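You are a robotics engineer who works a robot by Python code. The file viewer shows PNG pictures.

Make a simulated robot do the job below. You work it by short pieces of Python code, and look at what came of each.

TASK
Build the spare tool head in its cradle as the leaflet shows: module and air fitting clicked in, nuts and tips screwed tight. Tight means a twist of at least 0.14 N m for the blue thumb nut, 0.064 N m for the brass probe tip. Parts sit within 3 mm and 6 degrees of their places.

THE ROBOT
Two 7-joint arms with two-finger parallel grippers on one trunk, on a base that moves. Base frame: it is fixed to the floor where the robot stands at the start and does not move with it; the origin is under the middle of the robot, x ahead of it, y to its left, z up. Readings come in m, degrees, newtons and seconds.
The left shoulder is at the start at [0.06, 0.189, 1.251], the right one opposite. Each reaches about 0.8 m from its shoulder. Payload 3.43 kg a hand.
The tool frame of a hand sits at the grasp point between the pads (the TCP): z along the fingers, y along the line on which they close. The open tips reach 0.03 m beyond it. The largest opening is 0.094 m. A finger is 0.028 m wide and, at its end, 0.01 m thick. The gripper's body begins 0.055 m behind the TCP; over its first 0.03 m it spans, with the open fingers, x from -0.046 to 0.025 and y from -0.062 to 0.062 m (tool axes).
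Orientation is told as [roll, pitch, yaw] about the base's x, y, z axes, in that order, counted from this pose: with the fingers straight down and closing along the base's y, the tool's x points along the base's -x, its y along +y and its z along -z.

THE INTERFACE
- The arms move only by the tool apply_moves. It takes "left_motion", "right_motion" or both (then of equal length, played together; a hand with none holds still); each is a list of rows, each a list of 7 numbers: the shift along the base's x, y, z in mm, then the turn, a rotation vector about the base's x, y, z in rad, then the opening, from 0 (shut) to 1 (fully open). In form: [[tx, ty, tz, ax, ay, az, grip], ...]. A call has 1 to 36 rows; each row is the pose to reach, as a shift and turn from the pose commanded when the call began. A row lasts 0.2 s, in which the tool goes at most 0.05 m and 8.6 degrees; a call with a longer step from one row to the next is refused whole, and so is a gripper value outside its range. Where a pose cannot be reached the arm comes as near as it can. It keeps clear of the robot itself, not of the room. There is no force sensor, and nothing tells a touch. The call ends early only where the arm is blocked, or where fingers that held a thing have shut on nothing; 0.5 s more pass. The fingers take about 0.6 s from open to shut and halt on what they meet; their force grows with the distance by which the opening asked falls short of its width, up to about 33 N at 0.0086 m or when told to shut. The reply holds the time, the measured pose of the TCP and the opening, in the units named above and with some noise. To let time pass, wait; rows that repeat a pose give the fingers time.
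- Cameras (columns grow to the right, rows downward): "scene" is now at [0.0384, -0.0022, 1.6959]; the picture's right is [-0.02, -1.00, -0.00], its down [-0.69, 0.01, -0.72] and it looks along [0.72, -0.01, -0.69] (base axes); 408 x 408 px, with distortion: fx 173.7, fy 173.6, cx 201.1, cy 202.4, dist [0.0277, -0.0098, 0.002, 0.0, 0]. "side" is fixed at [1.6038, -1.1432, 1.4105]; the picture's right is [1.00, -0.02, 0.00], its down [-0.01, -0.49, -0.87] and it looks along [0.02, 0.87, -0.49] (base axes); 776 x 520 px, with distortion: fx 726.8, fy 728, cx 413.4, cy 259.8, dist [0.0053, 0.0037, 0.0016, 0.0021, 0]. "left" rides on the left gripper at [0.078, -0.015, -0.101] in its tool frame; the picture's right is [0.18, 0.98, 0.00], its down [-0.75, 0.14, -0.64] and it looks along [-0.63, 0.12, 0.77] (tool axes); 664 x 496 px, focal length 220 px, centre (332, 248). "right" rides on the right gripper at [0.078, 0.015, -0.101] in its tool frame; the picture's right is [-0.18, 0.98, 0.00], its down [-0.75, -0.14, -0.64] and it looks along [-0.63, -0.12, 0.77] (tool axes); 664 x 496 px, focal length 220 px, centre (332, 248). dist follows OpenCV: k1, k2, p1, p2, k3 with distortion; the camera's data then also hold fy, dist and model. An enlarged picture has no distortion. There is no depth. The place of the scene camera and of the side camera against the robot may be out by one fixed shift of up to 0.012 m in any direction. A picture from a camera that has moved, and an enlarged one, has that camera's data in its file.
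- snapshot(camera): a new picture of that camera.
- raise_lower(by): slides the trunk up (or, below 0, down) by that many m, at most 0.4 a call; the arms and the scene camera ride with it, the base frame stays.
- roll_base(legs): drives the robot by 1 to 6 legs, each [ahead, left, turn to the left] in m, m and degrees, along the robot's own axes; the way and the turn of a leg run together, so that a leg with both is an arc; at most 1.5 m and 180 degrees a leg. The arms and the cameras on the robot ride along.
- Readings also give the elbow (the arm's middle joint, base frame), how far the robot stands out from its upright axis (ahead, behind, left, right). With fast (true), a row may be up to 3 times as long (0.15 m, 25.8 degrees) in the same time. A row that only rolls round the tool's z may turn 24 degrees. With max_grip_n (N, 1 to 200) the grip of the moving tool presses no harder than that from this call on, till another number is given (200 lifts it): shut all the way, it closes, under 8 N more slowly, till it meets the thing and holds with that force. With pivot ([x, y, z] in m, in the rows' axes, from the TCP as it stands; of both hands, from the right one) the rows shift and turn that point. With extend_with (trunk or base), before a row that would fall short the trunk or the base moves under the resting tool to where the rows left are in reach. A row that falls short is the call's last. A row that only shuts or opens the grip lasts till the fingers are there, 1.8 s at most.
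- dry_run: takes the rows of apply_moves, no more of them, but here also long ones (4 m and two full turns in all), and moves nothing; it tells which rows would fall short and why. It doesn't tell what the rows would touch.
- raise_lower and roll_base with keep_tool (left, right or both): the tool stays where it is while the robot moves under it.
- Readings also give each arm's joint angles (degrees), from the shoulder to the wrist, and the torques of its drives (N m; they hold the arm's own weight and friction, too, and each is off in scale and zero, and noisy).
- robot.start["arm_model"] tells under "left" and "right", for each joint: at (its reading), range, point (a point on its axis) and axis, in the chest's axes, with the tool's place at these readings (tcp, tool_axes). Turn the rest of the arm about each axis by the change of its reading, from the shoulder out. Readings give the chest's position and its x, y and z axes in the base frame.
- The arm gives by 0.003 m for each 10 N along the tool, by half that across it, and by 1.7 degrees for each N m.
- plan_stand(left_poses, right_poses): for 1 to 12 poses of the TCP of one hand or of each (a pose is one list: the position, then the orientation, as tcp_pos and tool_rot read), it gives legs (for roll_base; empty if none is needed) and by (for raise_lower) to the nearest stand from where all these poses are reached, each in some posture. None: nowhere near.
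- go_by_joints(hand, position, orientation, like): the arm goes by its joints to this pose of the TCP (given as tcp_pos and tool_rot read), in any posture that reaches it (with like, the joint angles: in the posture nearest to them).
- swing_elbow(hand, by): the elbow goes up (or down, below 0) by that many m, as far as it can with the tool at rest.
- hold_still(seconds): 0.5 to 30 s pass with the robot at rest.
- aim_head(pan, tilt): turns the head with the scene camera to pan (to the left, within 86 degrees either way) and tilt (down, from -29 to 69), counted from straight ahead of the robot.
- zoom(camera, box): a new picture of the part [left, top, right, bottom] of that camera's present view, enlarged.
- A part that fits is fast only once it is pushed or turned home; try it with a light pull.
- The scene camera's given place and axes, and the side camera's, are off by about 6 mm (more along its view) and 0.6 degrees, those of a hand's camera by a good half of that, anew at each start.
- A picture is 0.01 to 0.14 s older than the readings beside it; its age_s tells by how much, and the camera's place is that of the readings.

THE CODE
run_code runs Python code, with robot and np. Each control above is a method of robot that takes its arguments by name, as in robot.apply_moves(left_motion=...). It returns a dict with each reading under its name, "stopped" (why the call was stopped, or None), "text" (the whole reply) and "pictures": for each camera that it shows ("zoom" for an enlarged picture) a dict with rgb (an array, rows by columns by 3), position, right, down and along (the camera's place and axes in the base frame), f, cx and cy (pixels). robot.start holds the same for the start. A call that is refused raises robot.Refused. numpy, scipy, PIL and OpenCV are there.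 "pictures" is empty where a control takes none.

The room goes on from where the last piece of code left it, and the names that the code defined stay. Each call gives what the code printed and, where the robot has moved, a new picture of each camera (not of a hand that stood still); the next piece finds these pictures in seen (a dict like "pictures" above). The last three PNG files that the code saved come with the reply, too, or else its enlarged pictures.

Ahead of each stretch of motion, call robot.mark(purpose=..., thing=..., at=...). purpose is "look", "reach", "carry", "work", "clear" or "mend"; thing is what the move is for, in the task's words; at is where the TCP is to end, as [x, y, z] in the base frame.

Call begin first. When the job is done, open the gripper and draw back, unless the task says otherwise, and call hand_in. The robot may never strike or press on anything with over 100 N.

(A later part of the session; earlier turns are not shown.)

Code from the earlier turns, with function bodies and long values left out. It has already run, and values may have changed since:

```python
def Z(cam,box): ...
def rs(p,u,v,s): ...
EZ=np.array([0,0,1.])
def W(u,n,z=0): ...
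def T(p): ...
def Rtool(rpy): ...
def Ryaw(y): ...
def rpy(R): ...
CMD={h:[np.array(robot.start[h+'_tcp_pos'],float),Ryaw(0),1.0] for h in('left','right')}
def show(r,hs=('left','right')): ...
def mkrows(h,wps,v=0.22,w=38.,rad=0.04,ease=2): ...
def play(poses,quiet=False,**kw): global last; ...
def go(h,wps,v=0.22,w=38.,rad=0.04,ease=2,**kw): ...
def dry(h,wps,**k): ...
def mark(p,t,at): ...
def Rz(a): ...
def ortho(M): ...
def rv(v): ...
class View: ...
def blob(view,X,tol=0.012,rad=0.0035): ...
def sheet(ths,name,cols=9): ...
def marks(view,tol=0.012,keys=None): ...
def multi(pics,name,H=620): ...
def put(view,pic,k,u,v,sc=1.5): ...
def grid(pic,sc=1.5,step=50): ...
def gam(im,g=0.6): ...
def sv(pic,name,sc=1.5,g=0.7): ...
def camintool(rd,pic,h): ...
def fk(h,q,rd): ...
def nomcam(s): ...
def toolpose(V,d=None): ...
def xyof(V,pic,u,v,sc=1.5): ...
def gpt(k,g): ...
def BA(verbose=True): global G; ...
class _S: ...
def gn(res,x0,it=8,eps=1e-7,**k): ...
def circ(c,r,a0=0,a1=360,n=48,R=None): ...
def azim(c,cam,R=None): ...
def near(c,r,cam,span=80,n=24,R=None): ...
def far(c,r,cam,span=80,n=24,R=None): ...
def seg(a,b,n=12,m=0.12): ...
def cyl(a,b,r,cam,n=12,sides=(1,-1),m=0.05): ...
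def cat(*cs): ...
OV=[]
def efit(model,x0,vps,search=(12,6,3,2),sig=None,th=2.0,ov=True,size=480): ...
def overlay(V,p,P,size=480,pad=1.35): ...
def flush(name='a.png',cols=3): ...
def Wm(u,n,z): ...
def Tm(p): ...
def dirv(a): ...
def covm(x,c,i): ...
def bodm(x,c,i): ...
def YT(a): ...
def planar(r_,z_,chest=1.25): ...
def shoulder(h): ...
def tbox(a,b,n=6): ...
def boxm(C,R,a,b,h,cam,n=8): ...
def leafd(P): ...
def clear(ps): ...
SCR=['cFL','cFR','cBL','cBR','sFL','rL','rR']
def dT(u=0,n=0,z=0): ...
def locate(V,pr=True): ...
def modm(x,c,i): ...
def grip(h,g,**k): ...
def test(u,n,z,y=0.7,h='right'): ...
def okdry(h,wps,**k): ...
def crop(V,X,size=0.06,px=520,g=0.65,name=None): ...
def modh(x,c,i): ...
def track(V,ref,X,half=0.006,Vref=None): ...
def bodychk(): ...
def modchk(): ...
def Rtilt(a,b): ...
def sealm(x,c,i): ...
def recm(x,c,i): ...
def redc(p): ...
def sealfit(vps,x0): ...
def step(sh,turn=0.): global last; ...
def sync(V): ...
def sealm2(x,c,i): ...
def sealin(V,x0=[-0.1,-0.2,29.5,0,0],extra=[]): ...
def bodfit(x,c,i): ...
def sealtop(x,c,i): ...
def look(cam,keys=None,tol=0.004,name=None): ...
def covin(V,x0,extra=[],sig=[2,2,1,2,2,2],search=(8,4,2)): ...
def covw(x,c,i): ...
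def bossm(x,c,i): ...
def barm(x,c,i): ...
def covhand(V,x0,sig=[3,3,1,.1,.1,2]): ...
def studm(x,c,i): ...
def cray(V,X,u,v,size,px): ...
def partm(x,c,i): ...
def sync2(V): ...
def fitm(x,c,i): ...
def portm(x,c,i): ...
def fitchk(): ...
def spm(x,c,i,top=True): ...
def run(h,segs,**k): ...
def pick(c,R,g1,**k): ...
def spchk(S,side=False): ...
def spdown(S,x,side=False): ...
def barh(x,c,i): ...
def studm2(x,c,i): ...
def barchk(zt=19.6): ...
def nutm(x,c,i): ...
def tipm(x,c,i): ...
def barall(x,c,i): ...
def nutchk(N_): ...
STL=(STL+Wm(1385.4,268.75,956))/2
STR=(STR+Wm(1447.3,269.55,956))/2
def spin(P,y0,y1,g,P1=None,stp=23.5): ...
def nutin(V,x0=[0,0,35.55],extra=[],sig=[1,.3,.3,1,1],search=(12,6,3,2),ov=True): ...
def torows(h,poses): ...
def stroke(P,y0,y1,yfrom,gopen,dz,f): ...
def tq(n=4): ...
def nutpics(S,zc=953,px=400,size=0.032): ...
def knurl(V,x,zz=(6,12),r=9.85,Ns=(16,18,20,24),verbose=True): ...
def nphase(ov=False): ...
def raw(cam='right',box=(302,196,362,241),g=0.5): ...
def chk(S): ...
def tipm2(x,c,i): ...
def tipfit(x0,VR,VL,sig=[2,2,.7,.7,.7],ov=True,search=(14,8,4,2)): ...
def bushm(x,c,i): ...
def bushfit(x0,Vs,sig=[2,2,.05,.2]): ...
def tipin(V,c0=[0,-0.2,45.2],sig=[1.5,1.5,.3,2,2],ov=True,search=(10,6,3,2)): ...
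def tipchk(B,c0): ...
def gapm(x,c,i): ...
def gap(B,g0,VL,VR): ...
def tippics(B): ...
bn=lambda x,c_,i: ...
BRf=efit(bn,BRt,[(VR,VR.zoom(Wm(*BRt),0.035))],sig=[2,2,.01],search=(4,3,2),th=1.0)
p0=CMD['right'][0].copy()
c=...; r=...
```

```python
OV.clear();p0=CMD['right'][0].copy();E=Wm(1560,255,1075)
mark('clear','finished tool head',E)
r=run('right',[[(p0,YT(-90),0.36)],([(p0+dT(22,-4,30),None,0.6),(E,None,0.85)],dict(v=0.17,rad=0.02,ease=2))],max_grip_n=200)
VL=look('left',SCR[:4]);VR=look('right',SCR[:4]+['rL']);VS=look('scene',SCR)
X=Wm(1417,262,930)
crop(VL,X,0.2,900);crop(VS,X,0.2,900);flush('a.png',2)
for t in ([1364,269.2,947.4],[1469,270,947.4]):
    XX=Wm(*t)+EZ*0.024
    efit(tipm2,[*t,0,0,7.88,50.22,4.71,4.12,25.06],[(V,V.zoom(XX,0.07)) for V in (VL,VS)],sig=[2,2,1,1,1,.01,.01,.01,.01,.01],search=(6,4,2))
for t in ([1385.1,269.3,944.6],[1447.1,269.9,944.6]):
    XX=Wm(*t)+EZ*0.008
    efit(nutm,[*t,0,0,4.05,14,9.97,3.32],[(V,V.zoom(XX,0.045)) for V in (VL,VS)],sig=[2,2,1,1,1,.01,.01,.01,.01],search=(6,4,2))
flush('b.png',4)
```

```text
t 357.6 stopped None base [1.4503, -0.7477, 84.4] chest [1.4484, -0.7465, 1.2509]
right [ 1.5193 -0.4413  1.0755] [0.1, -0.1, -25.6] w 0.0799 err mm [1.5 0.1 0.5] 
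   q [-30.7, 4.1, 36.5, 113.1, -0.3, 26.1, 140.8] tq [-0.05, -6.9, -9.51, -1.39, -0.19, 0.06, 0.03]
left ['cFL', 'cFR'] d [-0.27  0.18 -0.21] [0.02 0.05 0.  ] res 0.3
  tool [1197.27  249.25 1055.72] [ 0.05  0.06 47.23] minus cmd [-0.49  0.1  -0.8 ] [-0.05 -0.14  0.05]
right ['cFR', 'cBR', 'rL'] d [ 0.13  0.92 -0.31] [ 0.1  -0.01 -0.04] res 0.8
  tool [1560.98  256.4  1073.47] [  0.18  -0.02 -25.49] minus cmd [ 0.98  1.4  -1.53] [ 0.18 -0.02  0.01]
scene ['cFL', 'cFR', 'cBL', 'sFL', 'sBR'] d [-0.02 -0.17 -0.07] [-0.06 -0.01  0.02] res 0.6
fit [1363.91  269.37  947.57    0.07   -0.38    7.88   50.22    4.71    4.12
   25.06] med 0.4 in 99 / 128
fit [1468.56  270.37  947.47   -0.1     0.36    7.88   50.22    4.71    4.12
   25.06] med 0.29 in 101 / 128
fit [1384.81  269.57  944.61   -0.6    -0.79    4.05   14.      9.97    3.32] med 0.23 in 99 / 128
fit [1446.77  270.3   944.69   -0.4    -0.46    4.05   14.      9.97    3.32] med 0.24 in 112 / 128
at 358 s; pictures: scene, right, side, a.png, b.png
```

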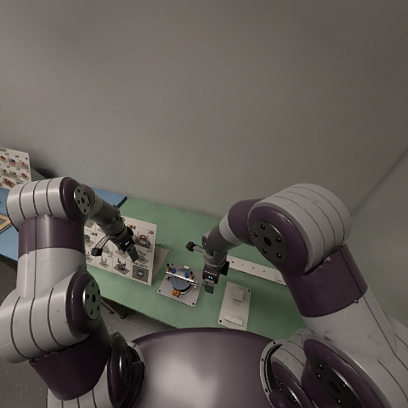

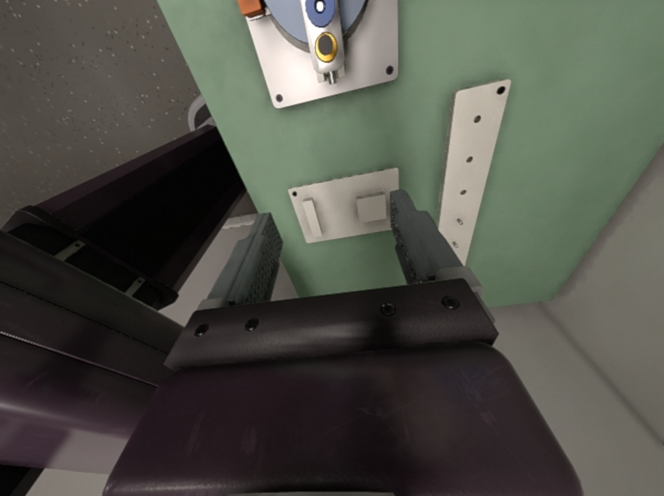

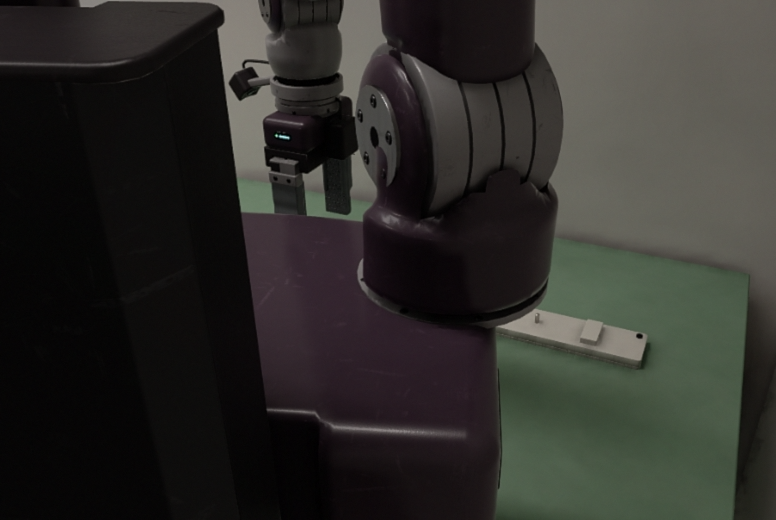

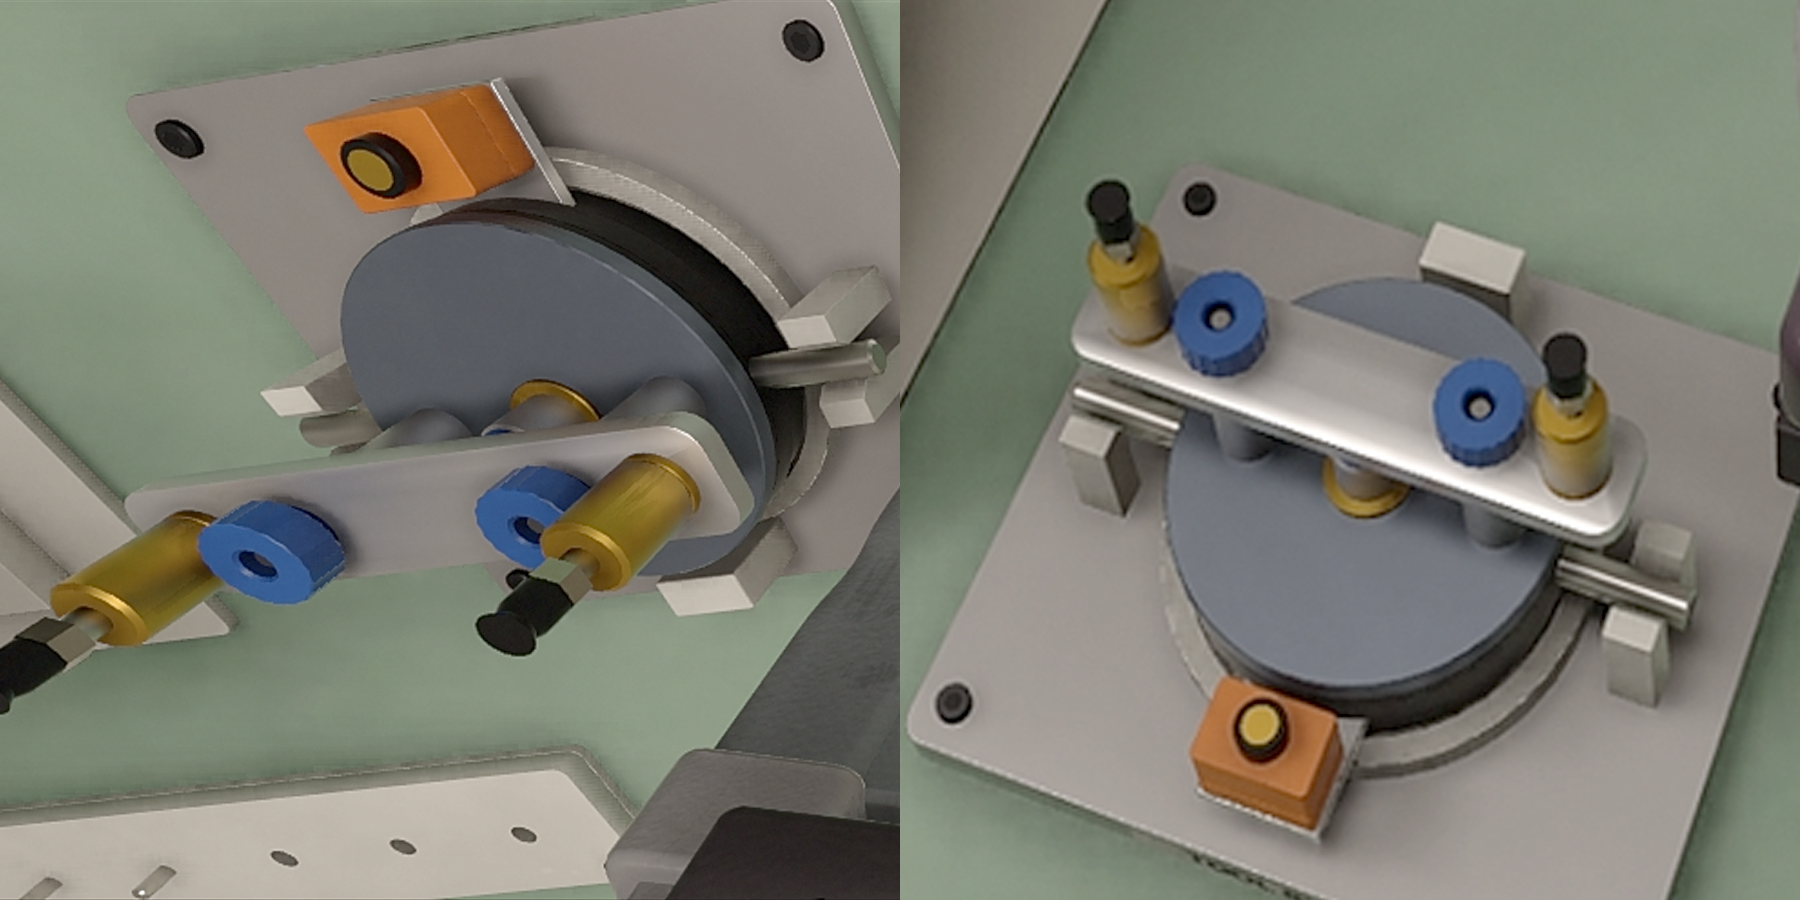

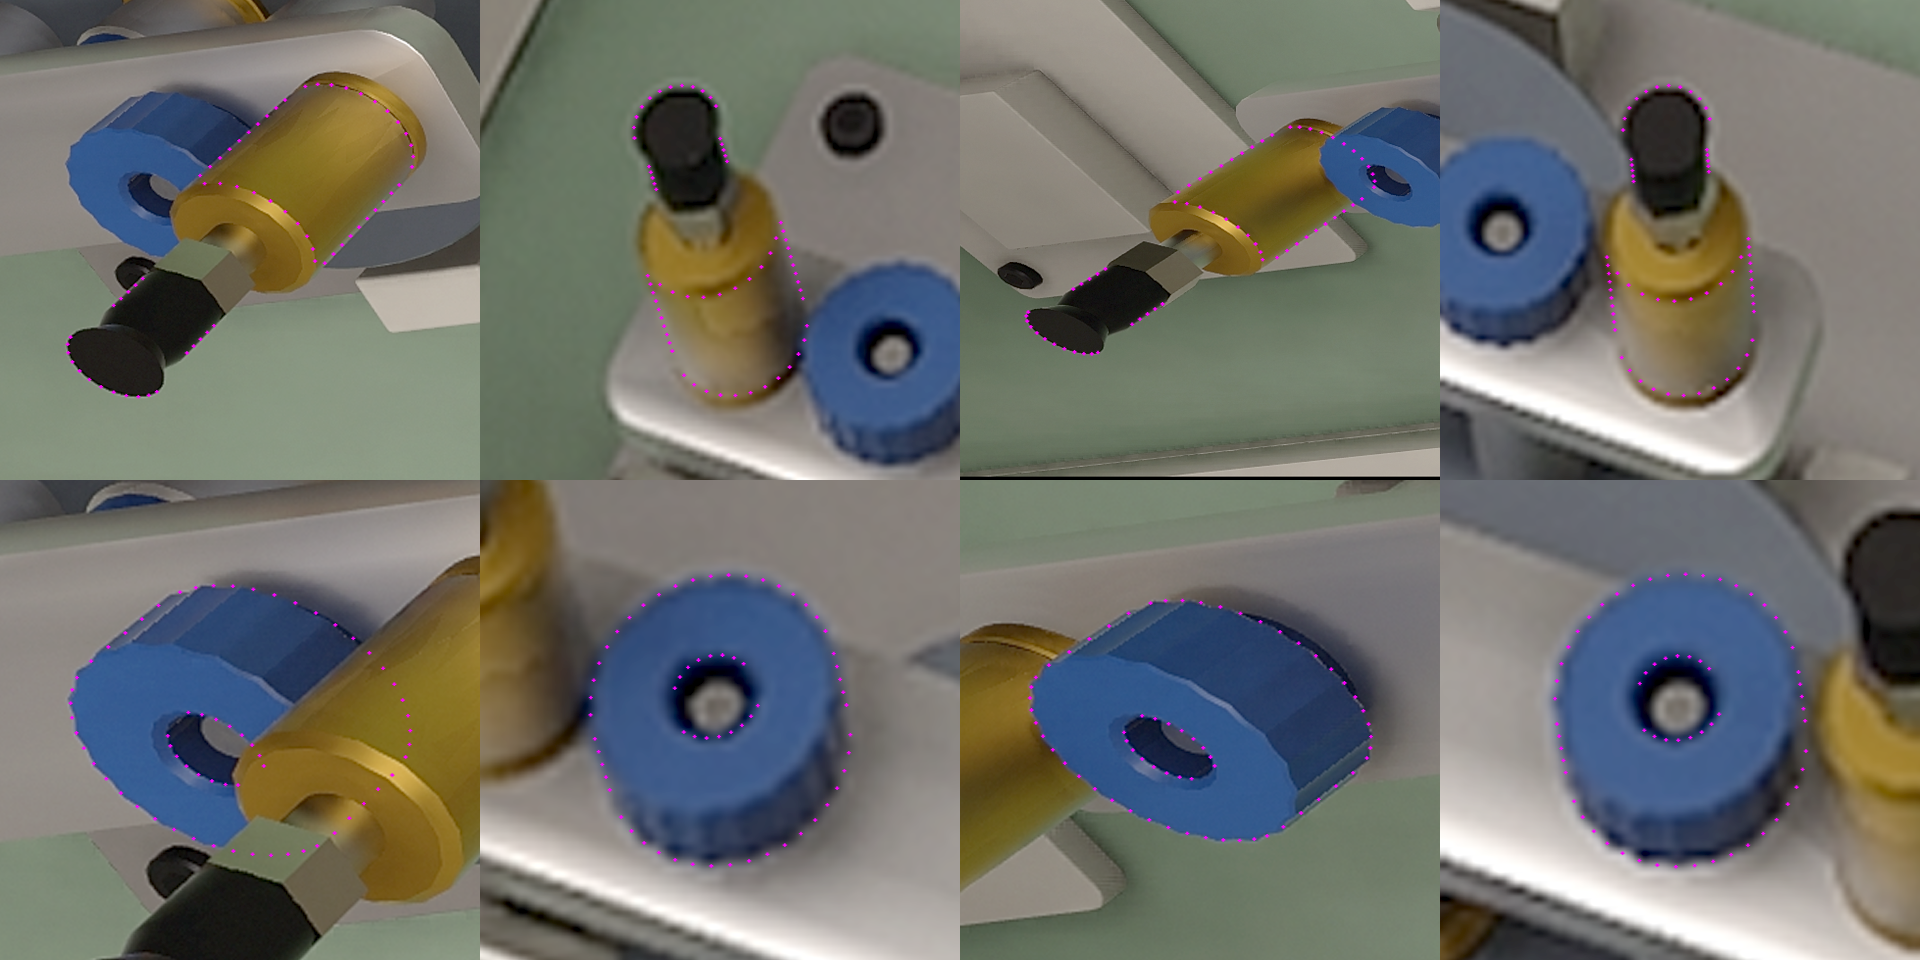

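```python
OV.clear()
for t in ([1385.1,269.3,944.6],[1447.1,269.9,944.6]):
    xx=efit(nutm,[*t,0,0,4.05,14,9.97,3.32],[(VL,VL.zoom(Wm(*t)+EZ*0.008,0.04))],sig=[2,2,.05,.3,.3,.01,.01,.01,.01],search=(6,4,2),ov=False);knurl(VL,xx,Ns=(18,))
crop(VL,Wm(*Tm(STL)[:2],953),0.032,480);crop(VL,Wm(*Tm(STR)[:2],953),0.032,480);flush('b.png',2)
from PIL import Image
z=robot.zoom(camera='scene',box=[95,235,205,315])['pictures']['zoom']['rgb']
Image.fromarray(gam(z,0.65)).resize((z.shape[1]*3,z.shape[0]*3),Image.LANCZOS).save('a.png')
```

```text
fit [1384.73  269.64  944.59   -0.1    -0.01    4.05   14.      9.97    3.32] med 0.39 in 41 / 64
knurl left {18: (np.float64(0.47), 15.9)}
fit [1446.87  270.37  944.6    -0.07   -0.19    4.05   14.      9.97    3.32] med 0.36 in 55 / 64
knurl left {18: (np.float64(0.41), 0.1)}
at 358 s; pictures: b.png, a.png
```

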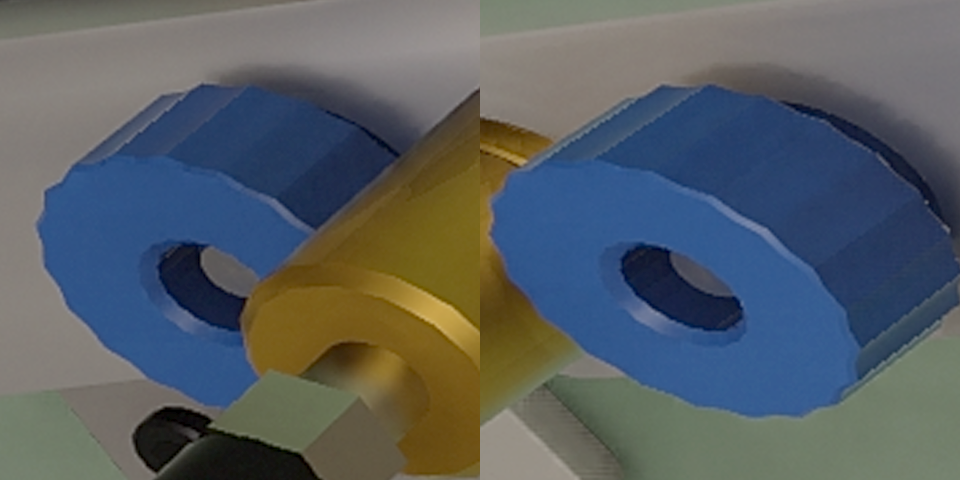

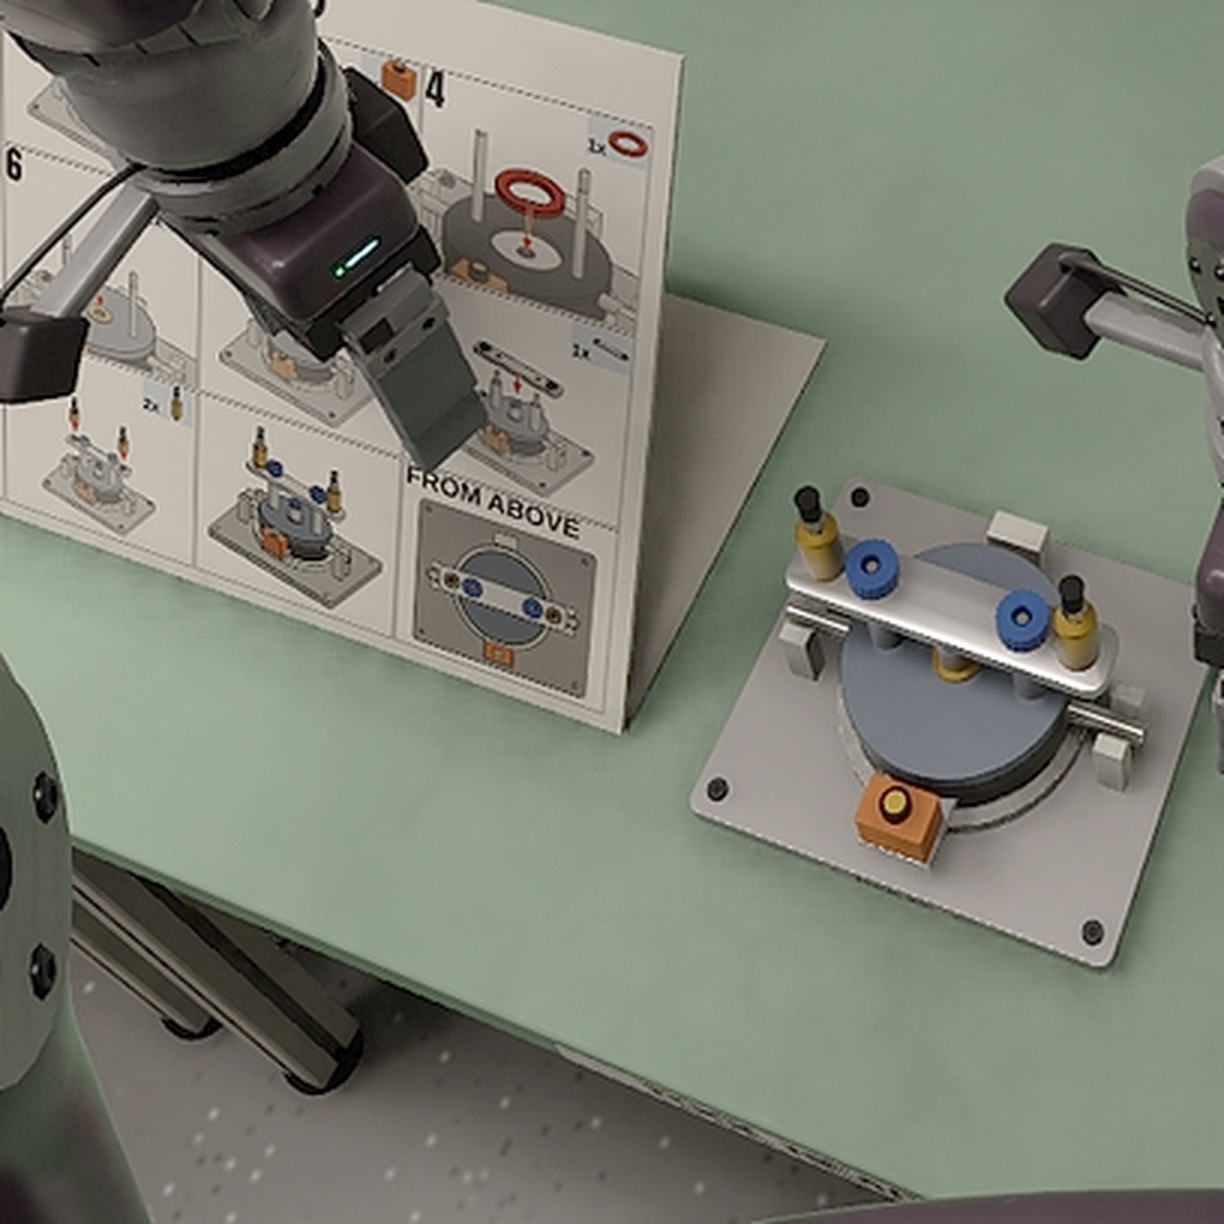

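Request:
hand_in()

```text
Handed in.
```

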